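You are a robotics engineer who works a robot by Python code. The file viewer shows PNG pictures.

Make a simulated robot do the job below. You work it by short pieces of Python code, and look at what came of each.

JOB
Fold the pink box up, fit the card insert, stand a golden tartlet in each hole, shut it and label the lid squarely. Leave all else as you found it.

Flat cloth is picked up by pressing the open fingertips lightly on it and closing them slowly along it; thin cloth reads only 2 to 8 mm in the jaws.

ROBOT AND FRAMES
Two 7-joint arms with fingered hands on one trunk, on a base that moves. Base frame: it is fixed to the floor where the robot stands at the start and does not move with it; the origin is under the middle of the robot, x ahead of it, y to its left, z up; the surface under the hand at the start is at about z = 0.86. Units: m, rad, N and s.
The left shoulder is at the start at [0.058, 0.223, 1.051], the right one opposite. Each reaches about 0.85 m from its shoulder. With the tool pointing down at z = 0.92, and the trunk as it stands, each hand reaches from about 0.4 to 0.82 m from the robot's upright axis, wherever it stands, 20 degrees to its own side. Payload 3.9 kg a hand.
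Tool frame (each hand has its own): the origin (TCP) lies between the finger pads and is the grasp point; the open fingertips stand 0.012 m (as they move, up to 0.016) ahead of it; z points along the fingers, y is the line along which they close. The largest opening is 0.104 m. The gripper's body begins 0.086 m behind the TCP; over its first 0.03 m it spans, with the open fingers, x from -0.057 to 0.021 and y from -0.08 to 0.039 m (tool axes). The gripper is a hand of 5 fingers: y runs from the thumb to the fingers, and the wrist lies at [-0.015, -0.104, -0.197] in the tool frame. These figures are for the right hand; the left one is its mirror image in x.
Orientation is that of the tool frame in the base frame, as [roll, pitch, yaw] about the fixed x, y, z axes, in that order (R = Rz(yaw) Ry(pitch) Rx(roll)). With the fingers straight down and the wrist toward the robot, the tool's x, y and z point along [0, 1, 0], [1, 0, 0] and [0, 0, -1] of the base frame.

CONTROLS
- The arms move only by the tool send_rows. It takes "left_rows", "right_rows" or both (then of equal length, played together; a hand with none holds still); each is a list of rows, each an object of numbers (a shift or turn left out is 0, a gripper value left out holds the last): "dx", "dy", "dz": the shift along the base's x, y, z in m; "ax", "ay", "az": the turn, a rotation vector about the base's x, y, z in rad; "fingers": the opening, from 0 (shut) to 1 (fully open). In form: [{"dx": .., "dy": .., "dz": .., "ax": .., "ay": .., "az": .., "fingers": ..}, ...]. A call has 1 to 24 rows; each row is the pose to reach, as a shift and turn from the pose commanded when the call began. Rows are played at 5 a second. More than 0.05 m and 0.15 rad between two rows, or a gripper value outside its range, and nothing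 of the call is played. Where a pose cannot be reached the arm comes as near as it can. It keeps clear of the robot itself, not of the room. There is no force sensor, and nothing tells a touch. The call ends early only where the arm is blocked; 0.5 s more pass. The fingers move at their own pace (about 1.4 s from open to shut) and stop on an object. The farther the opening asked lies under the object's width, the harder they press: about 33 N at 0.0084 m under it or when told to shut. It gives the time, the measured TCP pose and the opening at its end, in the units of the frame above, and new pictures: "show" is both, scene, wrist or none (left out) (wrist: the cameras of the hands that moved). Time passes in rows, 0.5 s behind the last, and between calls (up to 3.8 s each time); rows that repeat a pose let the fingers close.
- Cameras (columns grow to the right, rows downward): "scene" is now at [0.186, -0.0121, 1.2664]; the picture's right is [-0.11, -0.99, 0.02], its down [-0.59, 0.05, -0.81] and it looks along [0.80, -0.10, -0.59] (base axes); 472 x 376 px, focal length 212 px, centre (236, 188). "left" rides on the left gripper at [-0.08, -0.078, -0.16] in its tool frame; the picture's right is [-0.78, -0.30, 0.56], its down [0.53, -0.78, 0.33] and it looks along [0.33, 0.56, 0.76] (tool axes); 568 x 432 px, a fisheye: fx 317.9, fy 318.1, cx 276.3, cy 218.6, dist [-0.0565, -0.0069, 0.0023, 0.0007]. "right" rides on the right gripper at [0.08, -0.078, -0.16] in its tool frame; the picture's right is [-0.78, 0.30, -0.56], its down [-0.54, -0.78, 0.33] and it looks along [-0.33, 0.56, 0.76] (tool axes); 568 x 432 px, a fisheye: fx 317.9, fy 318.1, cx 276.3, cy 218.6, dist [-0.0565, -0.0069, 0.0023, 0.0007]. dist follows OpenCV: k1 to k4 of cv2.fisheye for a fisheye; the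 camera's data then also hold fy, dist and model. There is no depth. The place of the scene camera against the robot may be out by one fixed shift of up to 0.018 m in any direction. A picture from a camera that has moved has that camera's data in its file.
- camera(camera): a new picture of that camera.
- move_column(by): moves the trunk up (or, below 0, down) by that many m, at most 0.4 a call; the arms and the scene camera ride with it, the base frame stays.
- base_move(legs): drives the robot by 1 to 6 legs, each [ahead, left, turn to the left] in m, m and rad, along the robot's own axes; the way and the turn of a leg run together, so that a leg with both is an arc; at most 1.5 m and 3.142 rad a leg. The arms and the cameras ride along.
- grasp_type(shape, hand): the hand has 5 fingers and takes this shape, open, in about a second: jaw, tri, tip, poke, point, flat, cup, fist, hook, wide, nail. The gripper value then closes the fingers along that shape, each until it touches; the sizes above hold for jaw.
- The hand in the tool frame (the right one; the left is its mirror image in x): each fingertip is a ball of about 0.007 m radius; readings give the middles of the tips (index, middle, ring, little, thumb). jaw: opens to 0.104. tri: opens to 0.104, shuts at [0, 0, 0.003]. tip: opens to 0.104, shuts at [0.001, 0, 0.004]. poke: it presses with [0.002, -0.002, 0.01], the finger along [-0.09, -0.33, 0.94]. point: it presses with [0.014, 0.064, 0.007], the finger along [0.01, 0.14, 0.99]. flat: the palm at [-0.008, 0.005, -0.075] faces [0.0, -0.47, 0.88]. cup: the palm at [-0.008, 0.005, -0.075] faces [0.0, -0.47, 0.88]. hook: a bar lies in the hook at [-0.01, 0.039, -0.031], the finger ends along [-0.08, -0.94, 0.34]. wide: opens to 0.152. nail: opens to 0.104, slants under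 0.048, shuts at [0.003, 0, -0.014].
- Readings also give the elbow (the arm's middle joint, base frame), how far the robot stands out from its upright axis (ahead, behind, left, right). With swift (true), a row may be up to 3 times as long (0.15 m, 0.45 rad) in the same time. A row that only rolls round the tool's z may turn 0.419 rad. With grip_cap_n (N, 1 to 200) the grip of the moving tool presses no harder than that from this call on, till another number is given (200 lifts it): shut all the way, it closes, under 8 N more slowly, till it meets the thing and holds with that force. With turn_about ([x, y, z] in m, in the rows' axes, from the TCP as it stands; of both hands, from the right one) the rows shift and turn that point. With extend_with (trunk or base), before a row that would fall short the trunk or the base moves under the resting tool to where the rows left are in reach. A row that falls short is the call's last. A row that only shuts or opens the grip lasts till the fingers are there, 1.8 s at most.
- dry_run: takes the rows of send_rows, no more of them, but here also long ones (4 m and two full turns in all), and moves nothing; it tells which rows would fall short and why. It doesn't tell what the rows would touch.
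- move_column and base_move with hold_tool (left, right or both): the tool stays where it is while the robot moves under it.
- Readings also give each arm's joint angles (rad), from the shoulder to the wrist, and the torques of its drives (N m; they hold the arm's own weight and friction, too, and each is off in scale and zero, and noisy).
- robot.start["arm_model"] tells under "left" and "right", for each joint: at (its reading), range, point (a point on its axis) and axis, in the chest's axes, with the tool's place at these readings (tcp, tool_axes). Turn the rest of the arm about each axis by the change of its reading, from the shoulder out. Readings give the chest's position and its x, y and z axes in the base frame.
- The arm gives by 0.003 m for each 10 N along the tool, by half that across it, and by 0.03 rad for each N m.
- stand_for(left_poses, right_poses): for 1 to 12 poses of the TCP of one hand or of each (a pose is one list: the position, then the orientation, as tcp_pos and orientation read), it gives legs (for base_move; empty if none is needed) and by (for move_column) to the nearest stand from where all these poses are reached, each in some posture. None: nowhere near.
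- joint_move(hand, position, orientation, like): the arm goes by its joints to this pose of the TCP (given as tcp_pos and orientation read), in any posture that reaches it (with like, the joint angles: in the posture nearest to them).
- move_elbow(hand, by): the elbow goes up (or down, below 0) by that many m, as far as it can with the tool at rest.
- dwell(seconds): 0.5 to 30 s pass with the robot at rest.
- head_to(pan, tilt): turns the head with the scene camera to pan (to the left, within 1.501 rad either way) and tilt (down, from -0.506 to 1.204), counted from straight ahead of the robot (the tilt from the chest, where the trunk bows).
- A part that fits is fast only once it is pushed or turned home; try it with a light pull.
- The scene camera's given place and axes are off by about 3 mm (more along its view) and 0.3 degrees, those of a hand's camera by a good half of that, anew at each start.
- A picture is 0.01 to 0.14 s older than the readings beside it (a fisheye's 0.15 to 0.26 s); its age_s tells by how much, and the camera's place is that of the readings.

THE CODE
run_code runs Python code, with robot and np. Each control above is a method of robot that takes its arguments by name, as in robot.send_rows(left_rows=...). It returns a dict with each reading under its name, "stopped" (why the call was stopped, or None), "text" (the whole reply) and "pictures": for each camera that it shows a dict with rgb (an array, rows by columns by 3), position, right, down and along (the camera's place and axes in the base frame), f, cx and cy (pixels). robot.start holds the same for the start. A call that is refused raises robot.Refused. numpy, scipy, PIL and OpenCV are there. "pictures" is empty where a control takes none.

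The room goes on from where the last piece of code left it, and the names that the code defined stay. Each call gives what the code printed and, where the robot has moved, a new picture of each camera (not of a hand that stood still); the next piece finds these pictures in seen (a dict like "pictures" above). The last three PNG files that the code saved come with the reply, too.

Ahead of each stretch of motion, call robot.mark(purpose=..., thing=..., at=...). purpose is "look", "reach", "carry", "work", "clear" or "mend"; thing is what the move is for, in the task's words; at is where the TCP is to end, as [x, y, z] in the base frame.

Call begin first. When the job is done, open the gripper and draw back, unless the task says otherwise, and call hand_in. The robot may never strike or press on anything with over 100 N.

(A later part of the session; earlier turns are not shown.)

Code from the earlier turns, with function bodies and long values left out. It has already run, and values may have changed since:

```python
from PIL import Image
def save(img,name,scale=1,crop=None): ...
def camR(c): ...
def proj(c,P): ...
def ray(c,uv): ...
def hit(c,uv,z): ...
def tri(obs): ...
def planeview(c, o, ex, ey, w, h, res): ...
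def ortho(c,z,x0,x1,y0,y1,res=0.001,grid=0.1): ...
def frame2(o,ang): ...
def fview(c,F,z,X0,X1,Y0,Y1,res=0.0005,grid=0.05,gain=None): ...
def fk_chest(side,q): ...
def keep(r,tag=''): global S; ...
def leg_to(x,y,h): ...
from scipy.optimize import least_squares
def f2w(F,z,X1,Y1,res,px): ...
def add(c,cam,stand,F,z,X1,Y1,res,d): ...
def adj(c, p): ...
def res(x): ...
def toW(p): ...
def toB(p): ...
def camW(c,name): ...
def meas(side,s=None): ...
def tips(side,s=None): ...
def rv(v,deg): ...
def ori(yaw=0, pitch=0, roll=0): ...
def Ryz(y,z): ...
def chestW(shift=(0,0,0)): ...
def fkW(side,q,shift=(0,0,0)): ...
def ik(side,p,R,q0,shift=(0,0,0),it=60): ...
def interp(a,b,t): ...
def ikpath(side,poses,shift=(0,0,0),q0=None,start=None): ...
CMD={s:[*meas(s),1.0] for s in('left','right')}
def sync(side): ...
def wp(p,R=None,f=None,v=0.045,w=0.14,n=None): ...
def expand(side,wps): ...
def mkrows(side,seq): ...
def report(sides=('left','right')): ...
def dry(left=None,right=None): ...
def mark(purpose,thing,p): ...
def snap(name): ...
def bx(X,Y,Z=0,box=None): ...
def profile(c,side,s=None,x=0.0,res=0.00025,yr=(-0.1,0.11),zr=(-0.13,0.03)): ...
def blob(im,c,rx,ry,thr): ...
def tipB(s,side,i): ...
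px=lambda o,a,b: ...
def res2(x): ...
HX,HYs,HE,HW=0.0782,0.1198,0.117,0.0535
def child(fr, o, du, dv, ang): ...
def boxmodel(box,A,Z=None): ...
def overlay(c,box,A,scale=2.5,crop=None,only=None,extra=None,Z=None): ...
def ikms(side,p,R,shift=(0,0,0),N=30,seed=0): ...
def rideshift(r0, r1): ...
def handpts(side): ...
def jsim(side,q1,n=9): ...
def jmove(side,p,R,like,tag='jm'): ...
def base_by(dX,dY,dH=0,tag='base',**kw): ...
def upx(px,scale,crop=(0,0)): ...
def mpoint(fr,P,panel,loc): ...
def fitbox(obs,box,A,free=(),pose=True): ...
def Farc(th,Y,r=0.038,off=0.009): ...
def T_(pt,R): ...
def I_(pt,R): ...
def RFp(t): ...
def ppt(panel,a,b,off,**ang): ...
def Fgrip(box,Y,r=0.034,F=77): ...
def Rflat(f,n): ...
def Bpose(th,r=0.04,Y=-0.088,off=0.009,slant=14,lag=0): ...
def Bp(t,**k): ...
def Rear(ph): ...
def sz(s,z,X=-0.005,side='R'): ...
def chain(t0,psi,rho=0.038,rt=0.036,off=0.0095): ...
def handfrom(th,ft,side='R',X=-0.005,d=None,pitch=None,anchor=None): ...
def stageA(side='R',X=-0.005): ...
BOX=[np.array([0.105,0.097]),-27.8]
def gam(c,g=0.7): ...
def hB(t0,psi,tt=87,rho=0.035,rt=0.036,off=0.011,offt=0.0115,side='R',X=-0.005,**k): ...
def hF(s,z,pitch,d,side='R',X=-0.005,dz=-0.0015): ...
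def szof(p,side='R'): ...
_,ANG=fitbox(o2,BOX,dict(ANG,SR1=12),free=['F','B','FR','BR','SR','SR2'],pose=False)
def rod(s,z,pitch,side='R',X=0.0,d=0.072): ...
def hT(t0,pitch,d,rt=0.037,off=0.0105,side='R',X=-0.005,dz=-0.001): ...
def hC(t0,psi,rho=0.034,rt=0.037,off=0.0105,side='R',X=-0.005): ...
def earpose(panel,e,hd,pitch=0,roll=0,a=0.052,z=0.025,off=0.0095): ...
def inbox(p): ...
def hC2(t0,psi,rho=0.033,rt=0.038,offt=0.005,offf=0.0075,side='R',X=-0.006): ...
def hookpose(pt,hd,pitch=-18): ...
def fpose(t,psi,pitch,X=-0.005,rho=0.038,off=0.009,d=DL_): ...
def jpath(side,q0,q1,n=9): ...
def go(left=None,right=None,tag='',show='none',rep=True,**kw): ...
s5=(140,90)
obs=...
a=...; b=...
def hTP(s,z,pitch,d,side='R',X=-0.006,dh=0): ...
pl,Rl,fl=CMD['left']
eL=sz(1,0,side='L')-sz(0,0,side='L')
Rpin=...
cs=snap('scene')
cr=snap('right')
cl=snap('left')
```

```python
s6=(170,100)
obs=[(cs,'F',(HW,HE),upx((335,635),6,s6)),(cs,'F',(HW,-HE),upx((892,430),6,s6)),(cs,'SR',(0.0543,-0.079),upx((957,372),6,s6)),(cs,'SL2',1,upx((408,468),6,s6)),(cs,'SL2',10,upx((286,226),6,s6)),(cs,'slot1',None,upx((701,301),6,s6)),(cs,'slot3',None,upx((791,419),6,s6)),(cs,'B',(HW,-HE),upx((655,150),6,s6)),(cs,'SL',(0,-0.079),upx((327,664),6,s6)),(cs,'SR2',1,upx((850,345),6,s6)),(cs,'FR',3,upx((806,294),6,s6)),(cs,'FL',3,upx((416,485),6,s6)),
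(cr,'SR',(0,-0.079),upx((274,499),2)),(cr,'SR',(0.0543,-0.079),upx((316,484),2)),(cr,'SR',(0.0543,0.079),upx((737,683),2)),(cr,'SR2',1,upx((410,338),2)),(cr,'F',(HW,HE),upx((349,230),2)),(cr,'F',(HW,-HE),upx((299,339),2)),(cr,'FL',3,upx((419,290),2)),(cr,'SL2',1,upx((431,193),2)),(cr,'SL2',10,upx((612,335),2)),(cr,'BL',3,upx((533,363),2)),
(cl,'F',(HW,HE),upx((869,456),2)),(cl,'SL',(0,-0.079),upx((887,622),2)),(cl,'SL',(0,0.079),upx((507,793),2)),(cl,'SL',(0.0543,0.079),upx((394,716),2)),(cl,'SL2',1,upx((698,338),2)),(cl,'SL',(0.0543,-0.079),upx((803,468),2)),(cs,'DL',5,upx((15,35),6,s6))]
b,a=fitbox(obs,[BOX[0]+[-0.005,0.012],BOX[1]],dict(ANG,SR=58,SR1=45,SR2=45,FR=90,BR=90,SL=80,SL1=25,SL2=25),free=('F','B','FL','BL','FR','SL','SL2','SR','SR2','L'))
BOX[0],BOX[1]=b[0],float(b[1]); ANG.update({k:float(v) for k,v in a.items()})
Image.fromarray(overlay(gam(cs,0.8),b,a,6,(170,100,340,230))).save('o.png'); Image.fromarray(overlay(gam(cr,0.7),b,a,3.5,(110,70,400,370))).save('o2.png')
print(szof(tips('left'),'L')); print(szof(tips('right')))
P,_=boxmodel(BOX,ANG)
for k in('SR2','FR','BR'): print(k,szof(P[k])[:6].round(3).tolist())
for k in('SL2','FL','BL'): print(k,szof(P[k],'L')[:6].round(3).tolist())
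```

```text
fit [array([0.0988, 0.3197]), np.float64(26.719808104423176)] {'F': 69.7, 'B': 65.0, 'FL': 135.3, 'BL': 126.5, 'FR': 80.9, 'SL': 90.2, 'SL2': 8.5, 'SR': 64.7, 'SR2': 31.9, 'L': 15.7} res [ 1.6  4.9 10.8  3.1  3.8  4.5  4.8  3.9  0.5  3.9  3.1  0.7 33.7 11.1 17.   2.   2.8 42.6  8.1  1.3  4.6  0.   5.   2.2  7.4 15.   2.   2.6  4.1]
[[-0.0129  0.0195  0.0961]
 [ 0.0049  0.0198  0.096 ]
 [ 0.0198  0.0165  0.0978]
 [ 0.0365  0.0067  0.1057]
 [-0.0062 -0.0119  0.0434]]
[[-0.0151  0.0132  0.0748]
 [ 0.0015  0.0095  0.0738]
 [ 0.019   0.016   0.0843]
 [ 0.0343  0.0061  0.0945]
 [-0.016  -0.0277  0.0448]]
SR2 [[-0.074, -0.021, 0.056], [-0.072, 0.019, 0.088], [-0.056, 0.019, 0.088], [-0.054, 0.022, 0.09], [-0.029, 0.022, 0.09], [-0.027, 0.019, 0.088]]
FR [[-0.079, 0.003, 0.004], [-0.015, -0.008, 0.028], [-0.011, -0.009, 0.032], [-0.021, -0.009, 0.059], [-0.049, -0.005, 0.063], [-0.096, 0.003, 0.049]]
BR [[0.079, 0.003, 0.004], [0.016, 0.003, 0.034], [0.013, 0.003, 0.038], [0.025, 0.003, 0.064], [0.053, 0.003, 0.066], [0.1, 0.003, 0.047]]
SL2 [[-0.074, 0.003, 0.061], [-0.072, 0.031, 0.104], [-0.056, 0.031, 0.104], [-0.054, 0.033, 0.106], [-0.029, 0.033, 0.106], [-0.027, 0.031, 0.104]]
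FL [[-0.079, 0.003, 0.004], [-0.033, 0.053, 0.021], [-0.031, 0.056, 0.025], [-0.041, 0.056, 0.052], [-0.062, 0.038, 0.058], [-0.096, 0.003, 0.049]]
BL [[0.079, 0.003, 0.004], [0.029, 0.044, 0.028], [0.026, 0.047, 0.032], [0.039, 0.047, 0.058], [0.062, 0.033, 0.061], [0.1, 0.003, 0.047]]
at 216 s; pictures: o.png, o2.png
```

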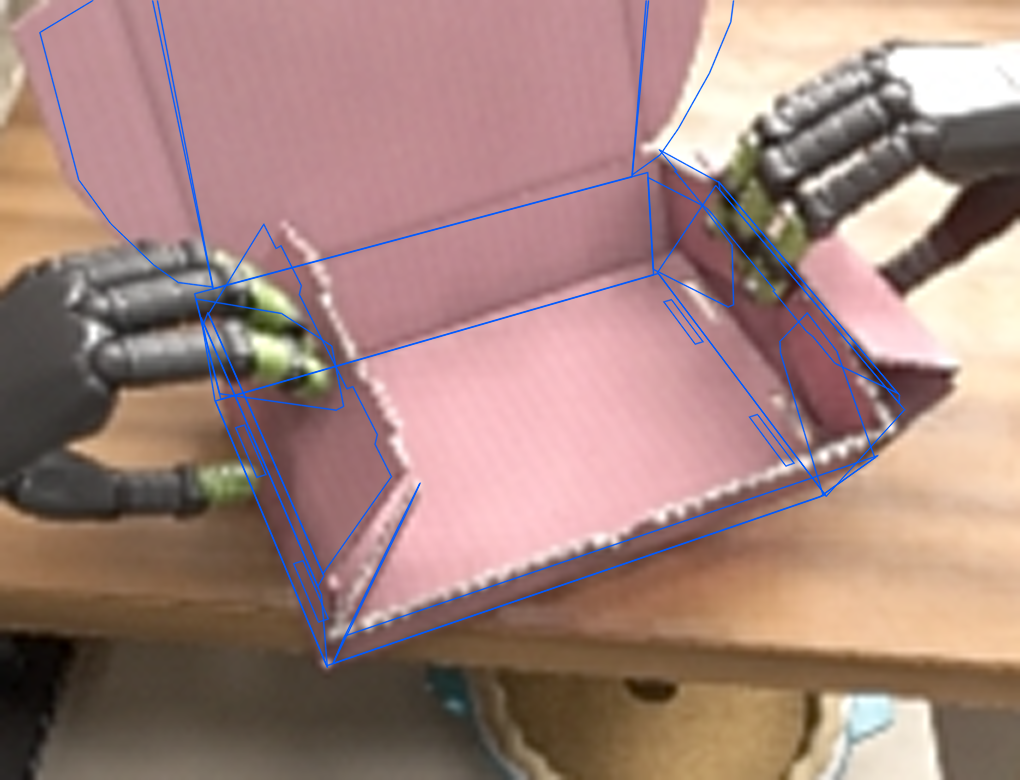

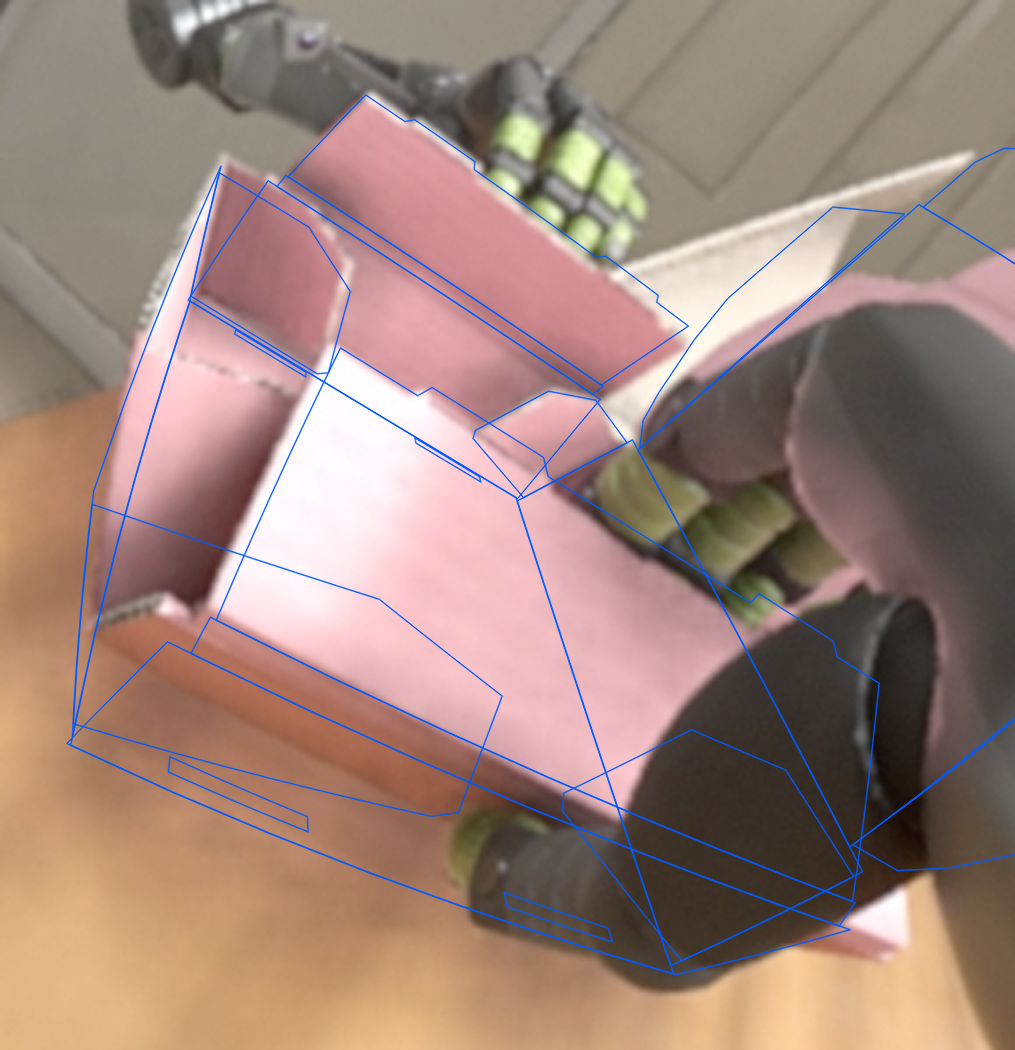

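```python
def tilt_pts(P,box,tx,ty=0):
    # tilt about the left hinge line (tx>0 lifts the right end) and about the centre line
    o=bx(0,HYs,0,box); R0=rv([0,0,1],box[1]); Rt=R0@rv([1,0,0],-tx)@rv([0,1,0],ty)@R0.T
    return (np.asarray(P)-o)@Rt.T+o
def fittilt(obs,box,A,free):
    def un(x):
        a=dict(A); a.update(zip(free,x[5:])); return [x[:2],x[2]],a
    def f(x):
        b,a=un(x); P,fr=boxmodel(b,a)
        return np.r_[np.ravel([proj(c,tilt_pts(mpoint(fr,P,pn,loc),b,x[3],x[4]))-uv for c,pn,loc,uv in obs]),0.002*(x[3:]-x0[3:])]
    x0=np.r_[box[0],box[1],2,0,[A[k] for k in free]].astype(float)
    so=least_squares(f,x0,x_scale=np.r_[0.001,0.001,np.ones(3+len(free))],loss='soft_l1'); b,a=un(so.x)
    print('fit',b,'tilt',so.x[3:5].round(1),{k:round(float(a[k]),1) for k in free},'res',np.hypot(*so.fun[:2*len(obs)].reshape(-1,2).T).round(1))
    return b,a,so.x[3:5]
b,a,tl=fittilt(obs,BOX,dict(ANG,SL1=20,SL2=20,FL=110,BL=110,L=0),('F','B','FL','BL','FR','SL','SL2','SR','SR2','L'))
BOX[0],BOX[1]=b[0],float(b[1]); ANG.update({k:float(v) for k,v in a.items()})
P,_=boxmodel(b,a); ex={k:tilt_pts(v,b,*tl) for k,v in P.items()}
Image.fromarray(overlay(gam(cs,0.8),b,a,6,(170,100,340,230),only=['none'],extra=ex)).save('o.png'); Image.fromarray(overlay(gam(cr,0.7),b,a,3.5,(110,70,400,370),only=['none'],extra=ex)).save('o2.png')
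print(szof(tips('left'),'L')); print(szof(tips('right')))
for k in('SR','SR2','FR','BR'): print(k,szof(ex[k])[:6].round(3).tolist())
for k in('SL2','FL','BL'): print(k,szof(ex[k],'L')[:6].round(3).tolist())
```

```text
fit [array([0.097 , 0.3162]), np.float64(25.568718959830097)] tilt [5.6 1.3] {'F': 67.7, 'B': 68.1, 'FL': 138.0, 'BL': 130.4, 'FR': 86.4, 'SL': 94.2, 'SL2': 18.7, 'SR': 40.7, 'SR2': 67.3, 'L': 4.9} res [ 0.9  0.2  2.3  2.6  2.1  1.   0.9  1.1  0.4  2.9  1.7  0.9  2.4  1.6  0.5  1.6  1.4  3.3  0.6  1.2  1.   0.   6.2  1.4  3.2 16.3  2.8  2.4  1.6]
[[-0.0117  0.0174  0.0961]
 [ 0.0061  0.0174  0.096 ]
 [ 0.0209  0.0138  0.0978]
 [ 0.0374  0.0036  0.1057]
 [-0.0057 -0.0141  0.0434]]
[[-0.0097  0.0152  0.0748]
 [ 0.0069  0.0119  0.0738]
 [ 0.0243  0.0188  0.0843]
 [ 0.0397  0.0092  0.0945]
 [-0.0098 -0.0256  0.0448]]
SR [[-0.079, 0.001, 0.026], [-0.078, -0.036, 0.065], [0.08, -0.036, 0.062], [0.079, 0.001, 0.023]]
SR2 [[-0.073, -0.036, 0.072], [-0.07, 0.012, 0.09], [-0.054, 0.012, 0.09], [-0.052, 0.015, 0.091], [-0.027, 0.015, 0.09], [-0.025, 0.012, 0.089]]
FR [[-0.079, 0.004, 0.029], [-0.014, 0.003, 0.055], [-0.011, 0.003, 0.059], [-0.021, 0.005, 0.086], [-0.049, 0.007, 0.089], [-0.096, 0.009, 0.073]]
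BR [[0.079, 0.004, 0.025], [0.015, 0.007, 0.053], [0.012, 0.007, 0.057], [0.023, 0.01, 0.084], [0.051, 0.01, 0.086], [0.098, 0.008, 0.069]]
SL2 [[-0.073, 0.0, 0.063], [-0.07, 0.032, 0.104], [-0.054, 0.032, 0.103], [-0.052, 0.034, 0.106], [-0.027, 0.034, 0.105], [-0.025, 0.032, 0.103]]
FL [[-0.079, 0.002, 0.006], [-0.036, 0.052, 0.028], [-0.034, 0.055, 0.032], [-0.044, 0.053, 0.059], [-0.064, 0.034, 0.063], [-0.096, -0.002, 0.05]]
BL [[0.079, 0.003, 0.002], [0.031, 0.046, 0.028], [0.028, 0.048, 0.032], [0.04, 0.046, 0.059], [0.062, 0.029, 0.061], [0.098, -0.002, 0.046]]
at 216 s; pictures: o.png, o2.png
```

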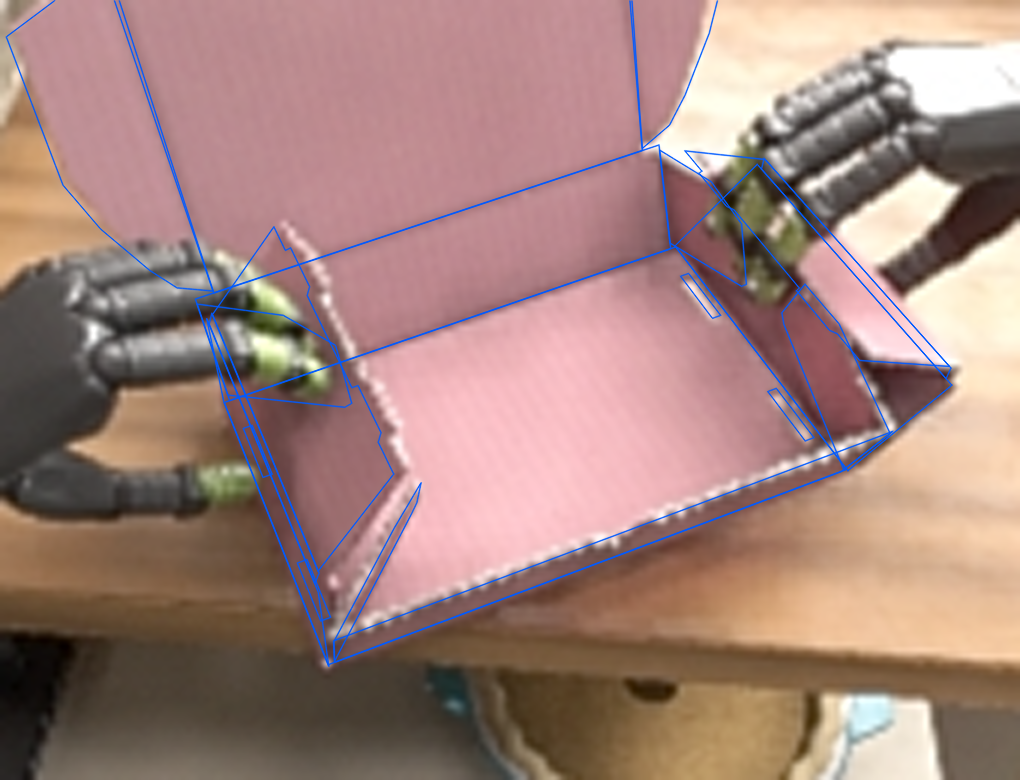

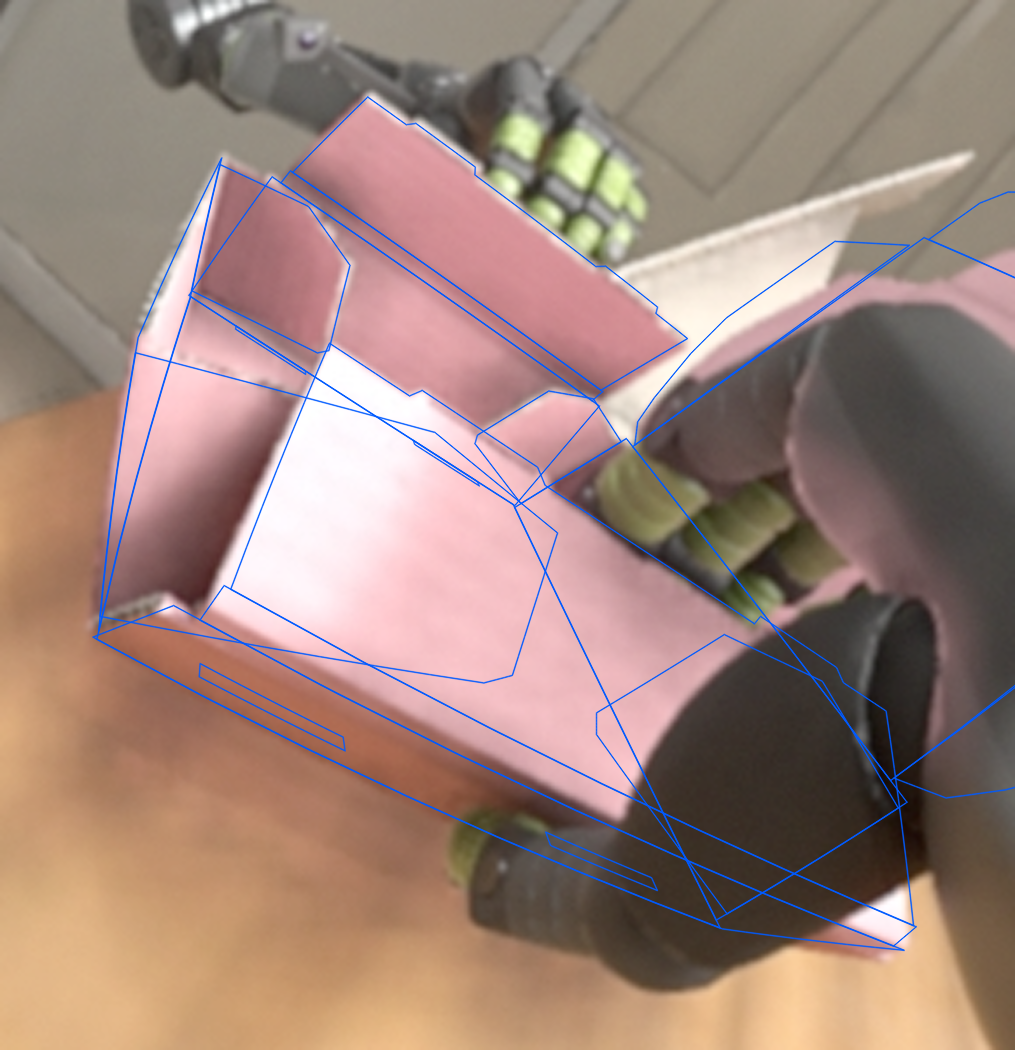

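```python
R1=[hTP(-0.026,0.044,38,0.072,X=-0.010,dh=-8),dict(hTP(-0.029,0.032,48,0.08,X=-0.010,dh=-8),n=2),dict(hTP(-0.040,0.019,56,0.08,X=-0.010,dh=-8),n=2)]
L1=[dict(fpose(68,30,64,-0.008),n=2),dict(fpose(50,24,65,-0.016),n=3)]
dry(left=L1,right=R1)
r=go(left=L1,right=R1,tag='setdown')
cs=snap('scene'); cr=snap('right'); cl=snap('left')
Image.fromarray(overlay(cs,BOX,ANG,6,(170,100,340,230),only=['base','F'])).save('s.png'); save(gam(cr,0.7),'r.png',2); save(gam(cl,0.7),'l.png',2)
```

```text
Traceback (most recent call last):
  File "code102", line 4, in <module>
    dry(left=L1,right=R1)
    ~~~^^^^^^^^^^^^^^^^^^
  File "code8", line 91, in dry
    r=robot.dry_run(**args); print(r['text'][:700]); return r
Refused: give rows for one hand, or as many for the one as for the other
at 216 s; pictures: none, as the robot has not moved
```

```python
def dry(left=None,right=None):
    ok=True
    for s,w in(('left',left),('right',right)):
        if not w: continue
        rows=mkrows(s,[(x[0],x[1],CMD[s][2]) for x in expand(s,[dict(k,v=9,w=1.0,n=1) for k in w])])
        t=robot.dry_run(**{s+'_rows':rows})['text']; print(s,t.split('\n')[0][:500]); ok&=t.startswith('every row')
    return ok
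assert dry(left=L1,right=R1)
r=go(left=L1,right=R1,tag='setdown')
cs=snap('scene'); cr=snap('right'); cl=snap('left')
Image.fromarray(overlay(cs,BOX,ANG,6,(170,100,340,230),only=['base','F'])).save('s.png'); save(gam(cr,0.7),'r.png',2); save(gam(cl,0.7),'l.png',2)
```

```text
left every row is in reach
right right hand would fall short: row 3 (row 3: joint 6 at its end (1 is at the shoulder); short by 0.004 m and 0.035 rad; the last pose is in reach with the trunk moved by -0.1 m; with extend_with the robot looks for a place from which the rows are in reach)
Traceback (most recent call last):
  File "code103", line 9, in <module>
    assert dry(left=L1,right=R1)
           ~~~^^^^^^^^^^^^^^^^^^
AssertionError
at 217 s; pictures: scene
```

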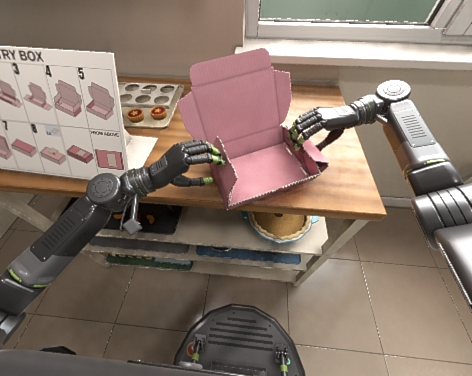

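```python
R1=[hTP(-0.026,0.044,38,0.072,X=-0.012,dh=-10),dict(hTP(-0.029,0.032,46,0.08,X=-0.018,dh=-15),n=2),dict(hTP(-0.042,0.020,53,0.082,X=-0.024,dh=-20),n=2)]
assert dry(left=L1,right=R1)
r=go(left=L1,right=R1,tag='setdown')
cs=snap('scene'); cr=snap('right'); cl=snap('left')
Image.fromarray(overlay(cs,BOX,ANG,6,(170,100,340,230),only=['base','F'])).save('s.png'); save(gam(cr,0.7),'r.png',2); save(gam(cl,0.7),'l.png',2)
```

```text
left every row is in reach
right every row is in reach
setdown rows 5 t 219.5
left tcp [0.0002 0.4838 0.9183] meas-cmd mm [0.8 0.7 0.6] rot deg [ 0.3 -0.1 -0.1] w 0.047 q [-0.061, 0.714, -0.012, 1.976, 2.424, -0.834, -1.55] elbow [-0.38  0.76  0.88]
   tips [[0.001, 0.4666, 0.9444], [0.0173, 0.4737, 0.9444], [0.0294, 0.4829, 0.9459], [0.0403, 0.4994, 0.9529], [-0.0036, 0.4932, 0.8889]]
right tcp [0.142  0.1815 0.9155] meas-cmd mm [-1.1 -0.2  0.4] rot deg [-0.2 -0.1  0. ] w 0.0676 q [0.944, 0.443, -0.429, 0.902, 2.183, -1.644, -1.487] elbow [-0.13 -0.03  0.94]
   tips [[0.1337, 0.2085, 0.9458], [0.1499, 0.2106, 0.9462], [0.1661, 0.2099, 0.9496], [0.1817, 0.2008, 0.9577], [0.1451, 0.1583, 0.8808]]
at 220 s; pictures: scene, right, left, s.png, r.png, l.png
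```

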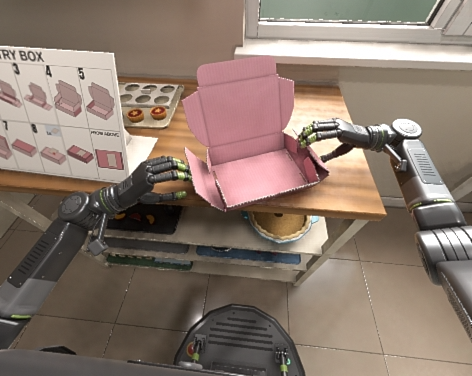

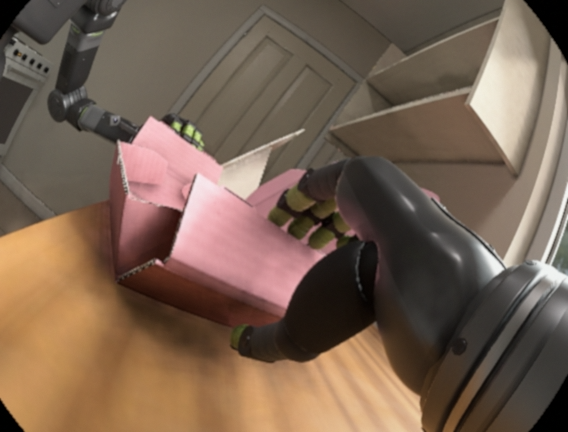

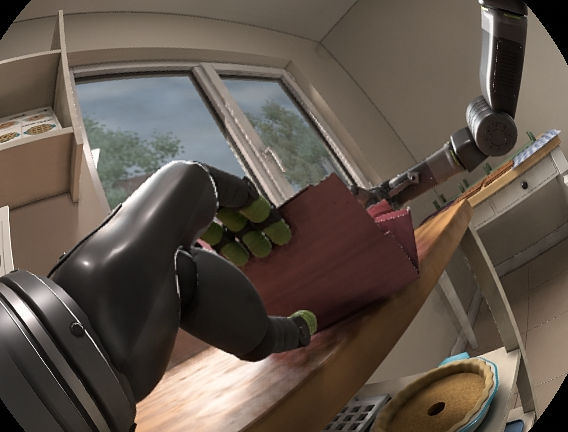

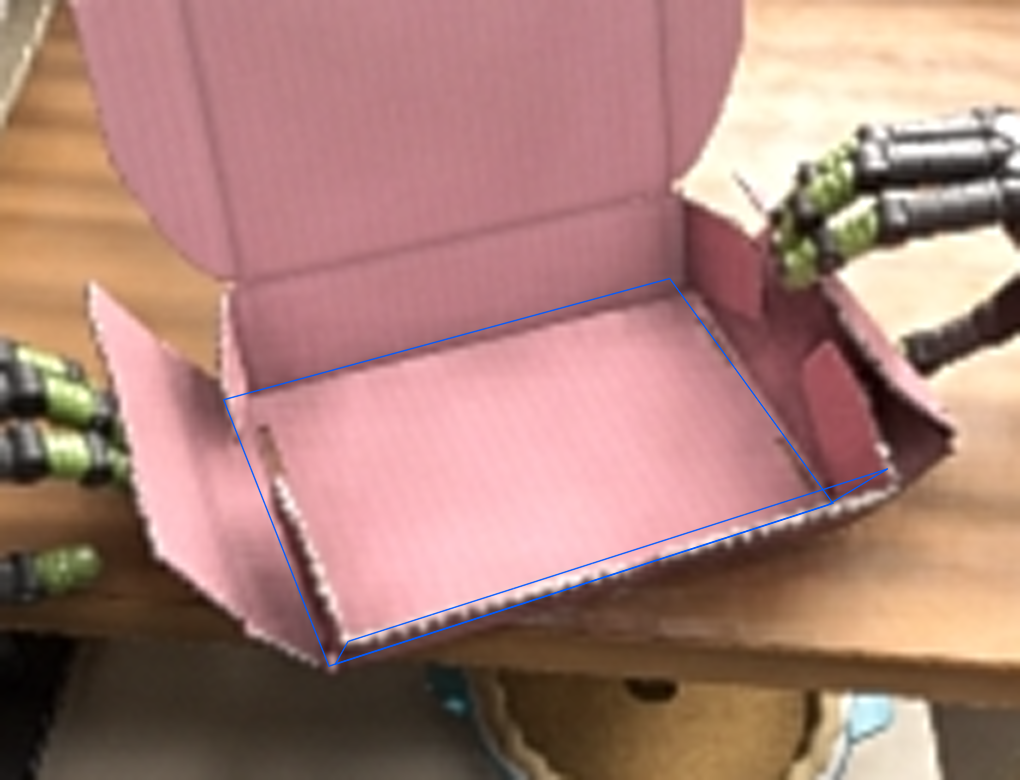

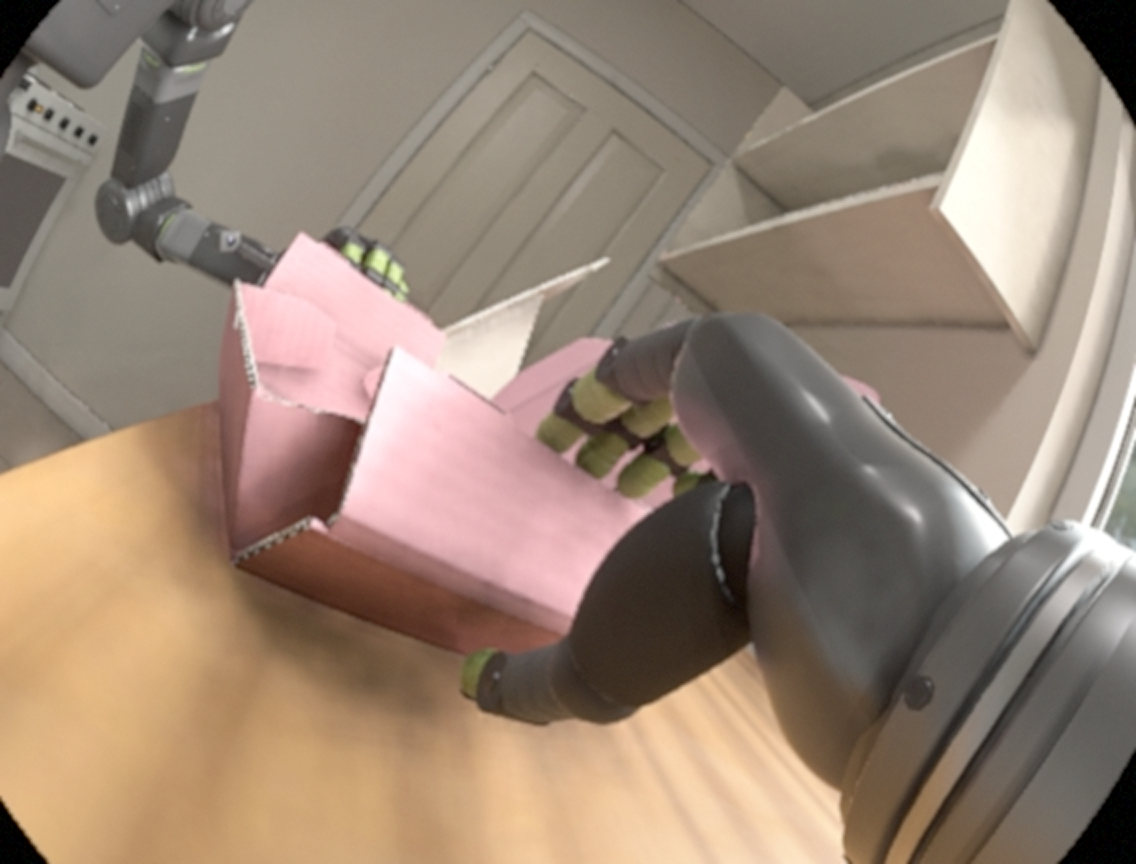

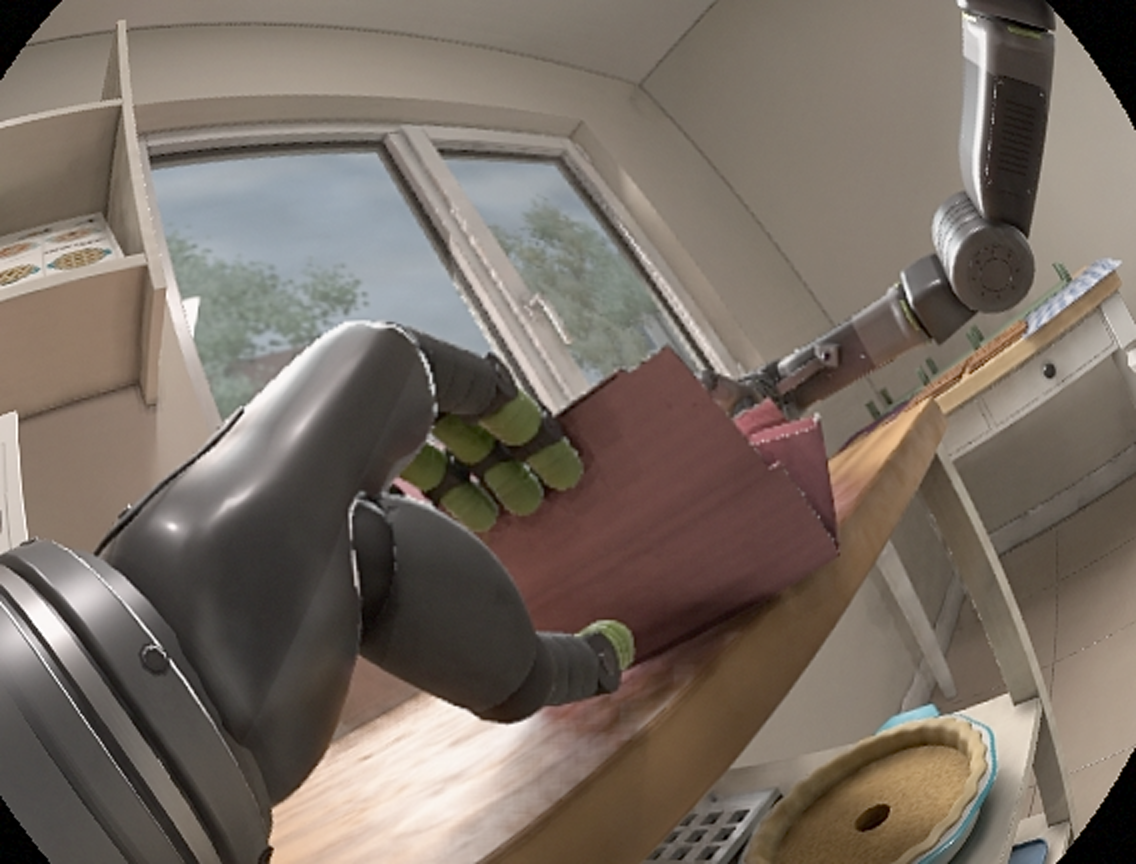

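```python
obs=[(cs,'F',(HW,HE),upx((345,650),6,s6)),(cs,'F',(HW,-HE),upx((900,490),6,s6)),(cs,'SR',(0.0543,-0.079),upx((955,445),6,s6)),(cs,'SL2',1,upx((157,555),6,s6)),(cs,'SL2',10,upx((90,283),6,s6)),(cs,'B',(HW,-HE),upx((680,188),6,s6)),(cs,'B',(HW,HE),upx((228,287),6,s6)),(cs,'SL',(0,-0.079),upx((330,668),6,s6)),(cs,'SR2',10,upx((738,175),6,s6)),(cs,'FR',3,upx((828,341),6,s6)),(cs,'FR',2,upx((802,372),6,s6)),(cs,'BR',2,upx((757,320),6,s6)),(cs,'FL',3,upx((280,483),6,s6)),(cs,'SL',(0.0543,-0.079),upx((246,628),6,s6)),(cs,'BL',2,upx((237,440),6,s6)),
(cr,'SR',(0,-0.079),upx((235,563),2)),(cr,'SR',(0.0543,-0.079),upx((313,522),2)),(cr,'SR2',1,upx((394,347),2)),(cr,'F',(HW,HE),upx((237,283),2)),(cr,'F',(HW,-HE),upx((255,390),2)),(cr,'SL2',1,upx((303,233),2)),(cr,'SL2',10,upx((444,333),2)),
(cl,'F',(HW,HE),upx((820,419),2)),(cl,'SL',(0,-0.079),upx((839,551),2)),(cl,'SL2',1,upx((668,346),2)),(cl,'SL',(0.0543,-0.079),upx((777,462),2)),(cs,'L',(0.152,0.1082),upx((185,-12),6,s6))][:-1]
b,a=fitbox(obs,BOX,dict(ANG,SL=50,SL1=10,SL2=10,FL=90,BL=85,L=0,SR=48,SR1=42,SR2=42,BR=92),free=('F','B','FL','BL','FR','BR','SL','SL2','SR','SR2'))
BOX[0],BOX[1]=b[0],float(b[1]); ANG.update({k:float(v) for k,v in a.items()})
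Image.fromarray(overlay(gam(cs,0.8),b,a,6,(170,100,340,230))).save('o.png'); Image.fromarray(overlay(gam(cr,0.7),b,a,3.5,(100,90,390,370))).save('o2.png')
print(szof(tips('left'),'L')); print(szof(tips('right')))
P,_=boxmodel(BOX,ANG)
for k in('SR','SR2','FR','BR'): print(k,szof(P[k])[:6].round(3).tolist())
for k in('SL2','FL','BL'): print(k,szof(P[k],'L')[:6].round(3).tolist())
```

```text
fit [array([0.094 , 0.3082]), np.float64(23.002796947829815)] {'F': 66.9, 'B': 61.8, 'FL': 84.2, 'BL': 77.2, 'FR': 87.4, 'BR': 94.3, 'SL': 53.5, 'SL2': -1.8, 'SR': 43.7, 'SR2': 55.0} res [1.7 1.1 0.7 0.8 1.3 1.2 0.4 0.9 0.8 0.5 1.6 0.5 1.2 0.8 0.3 0.8 3.4 0.8 4.  5.7 1.3 1.8 2.4 2.  2.3 0.3]
[[-0.0237 -0.0623  0.0832]
 [-0.0059 -0.0625  0.0832]
 [ 0.0088 -0.0663  0.0847]
 [ 0.0253 -0.0772  0.0917]
 [-0.0176 -0.0886  0.0277]]
[[-0.0024  0.0125  0.0846]
 [ 0.0133  0.0081  0.085 ]
 [ 0.028   0.0011  0.0884]
 [ 0.0387 -0.0134  0.0965]
 [-0.0115 -0.0382  0.0196]]
SR [[-0.079, -0.0, 0.001], [-0.079, -0.039, 0.039], [0.079, -0.039, 0.039], [0.079, -0.0, 0.001]]
SR2 [[-0.074, -0.04, 0.045], [-0.072, 0.0, 0.077], [-0.056, 0.0, 0.077], [-0.054, 0.002, 0.079], [-0.029, 0.002, 0.079], [-0.027, 0.0, 0.077]]
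FR [[-0.079, 0.003, 0.004], [-0.015, -0.0, 0.032], [-0.012, -0.001, 0.036], [-0.023, -0.001, 0.063], [-0.051, 0.001, 0.065], [-0.098, 0.003, 0.048]]
BR [[0.08, 0.003, 0.004], [0.018, 0.008, 0.037], [0.015, 0.008, 0.042], [0.029, 0.008, 0.067], [0.057, 0.007, 0.067], [0.102, 0.003, 0.046]]
SL2 [[-0.074, -0.035, 0.05], [-0.072, -0.059, 0.096], [-0.056, -0.059, 0.096], [-0.054, -0.061, 0.098], [-0.029, -0.061, 0.098], [-0.027, -0.059, 0.096]]
FL [[-0.079, 0.003, 0.004], [-0.016, -0.004, 0.032], [-0.012, -0.005, 0.036], [-0.024, -0.005, 0.062], [-0.051, -0.002, 0.065], [-0.098, 0.003, 0.048]]
BL [[0.08, 0.003, 0.004], [0.02, -0.013, 0.036], [0.017, -0.014, 0.041], [0.031, -0.014, 0.066], [0.058, -0.008, 0.066], [0.102, 0.003, 0.046]]
at 220 s; pictures: o.png, o2.png
```

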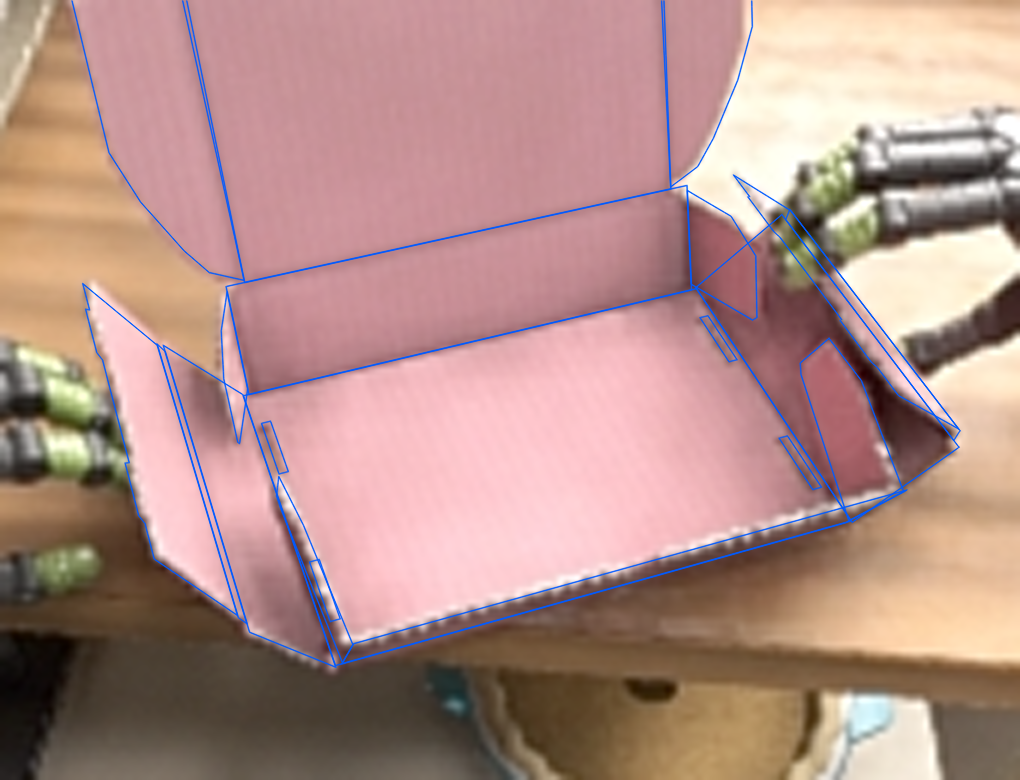

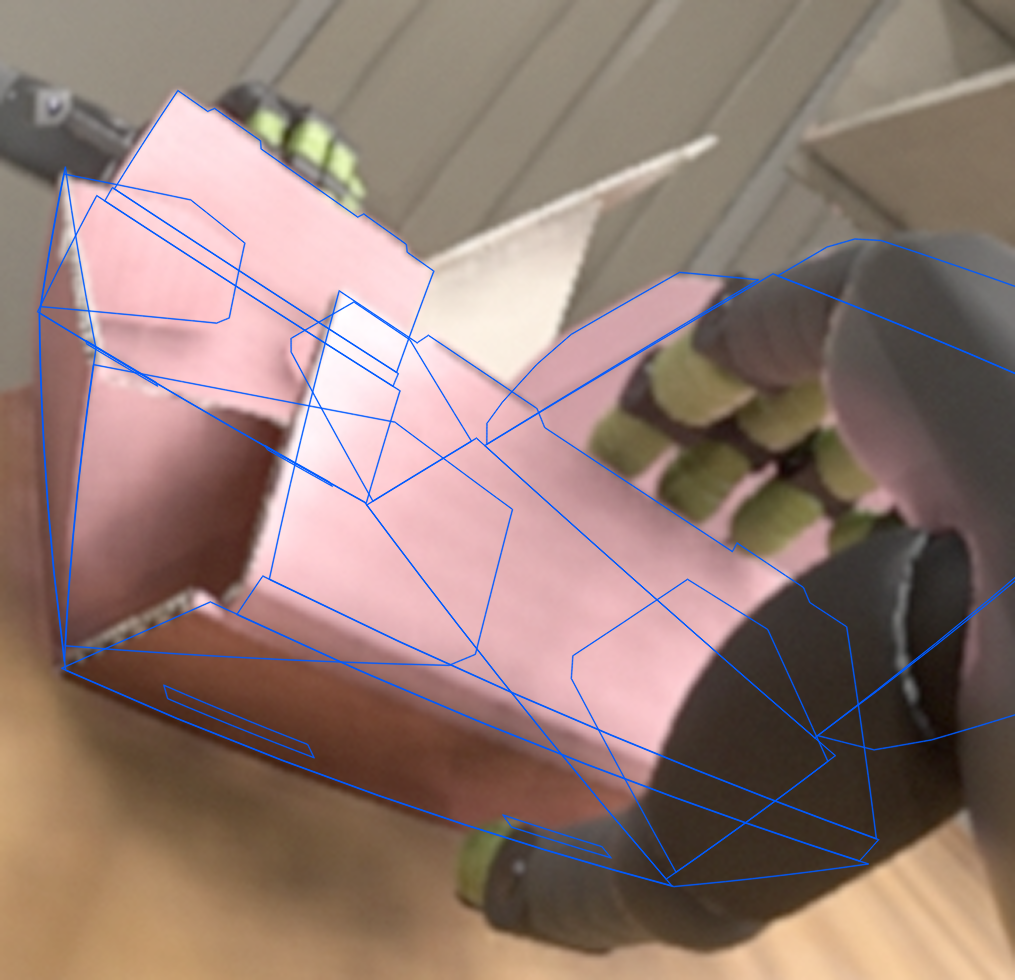

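```python
RL=lambda pi,dh=0: ori(BOX[1]-90+dh,pi)
Lh=[wp(sz(-0.088,0.10,-0.016,'L'),RL(50),0.5),wp(sz(-0.05,0.137,-0.012,'L'),RL(30,3),0.6),wp(sz(0.04,0.125,-0.008,'L'),RL(10,8),0.6),wp(sz(0.085,0.06,-0.005,'L'),RL(2,10),0.6),wp(sz(0.088,0.022,-0.005,'L'),RL(0,10),0.6),wp(sz(0.086,-0.002,-0.005,'L'),RL(0,10),0.6,n=2)]
nL=len(expand('left',Lh)); print(nL)
Rw=[dict(wp(*CMD['right']),n=nL),dict(hTP(-0.031,0.027,53,0.076,X=-0.018,dh=-15),n=2),dict(hTP(-0.024,0.033,51,0.062,X=-0.014,dh=-12),n=2)]
assert dry(left=Lh,right=Rw)
mark('mend','base of the pink box',Lh[-1]['p'])
r=go(left=Lh,right=Rw,tag='hold5')
print(inbox(tips('left'))); print(szof(tips('right')))
cs=snap('scene'); cr=snap('right'); cl=snap('left')
Image.fromarray(overlay(cs,BOX,ANG,6,(170,100,340,230),only=['base','F'])).save('s.png'); save(gam(cr,0.7),'r.png',2); save(gam(cl,0.7),'l.png',3,(60,0,440,260))
```

```text
13
left every row is in reach
right every row is in reach
hold5 rows 17 t 223.4
left tcp [0.0804 0.3337 0.8751] meas-cmd mm [ 4.2 -3.7 15.9] rot deg [-0.1 -0.4  0.3] w 0.0638 q [1.178, 0.522, -1.133, 1.826, 1.091, -1.199, 0.183] elbow [-0.1   0.69  0.99]
   tips [[0.0961, 0.2983, 0.871], [0.1105, 0.3071, 0.871], [0.1241, 0.3156, 0.8754], [0.1382, 0.3226, 0.8875], [0.0607, 0.3675, 0.8722]]
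right tcp [0.1334 0.1851 0.9268] meas-cmd mm [-0.6 -1.7  7.3] rot deg [ 0.2 -0.1 -0.4] w 0.0383 q [1.014, 0.435, -0.499, 0.853, 2.203, -1.717, -1.491] elbow [-0.11 -0.03  0.96]
   tips [[0.1232, 0.2044, 0.9454], [0.1403, 0.2089, 0.9478], [0.1562, 0.2109, 0.9522], [0.1725, 0.2047, 0.9602], [0.1335, 0.177, 0.9182]]
[[-0.0019 -0.01    0.0098]
 [ 0.0147 -0.0075  0.0098]
 [ 0.0306 -0.0049  0.0142]
 [ 0.0463 -0.004   0.0263]
 [-0.0075  0.0676  0.011 ]]
[[-0.0137  0.0128  0.0842]
 [ 0.0038  0.0103  0.0866]
 [ 0.0193  0.0059  0.091 ]
 [ 0.0318 -0.0061  0.099 ]
 [-0.0149 -0.0164  0.057 ]]
at 224 s; pictures: scene, right, left, s.png, r.png, l.png
```

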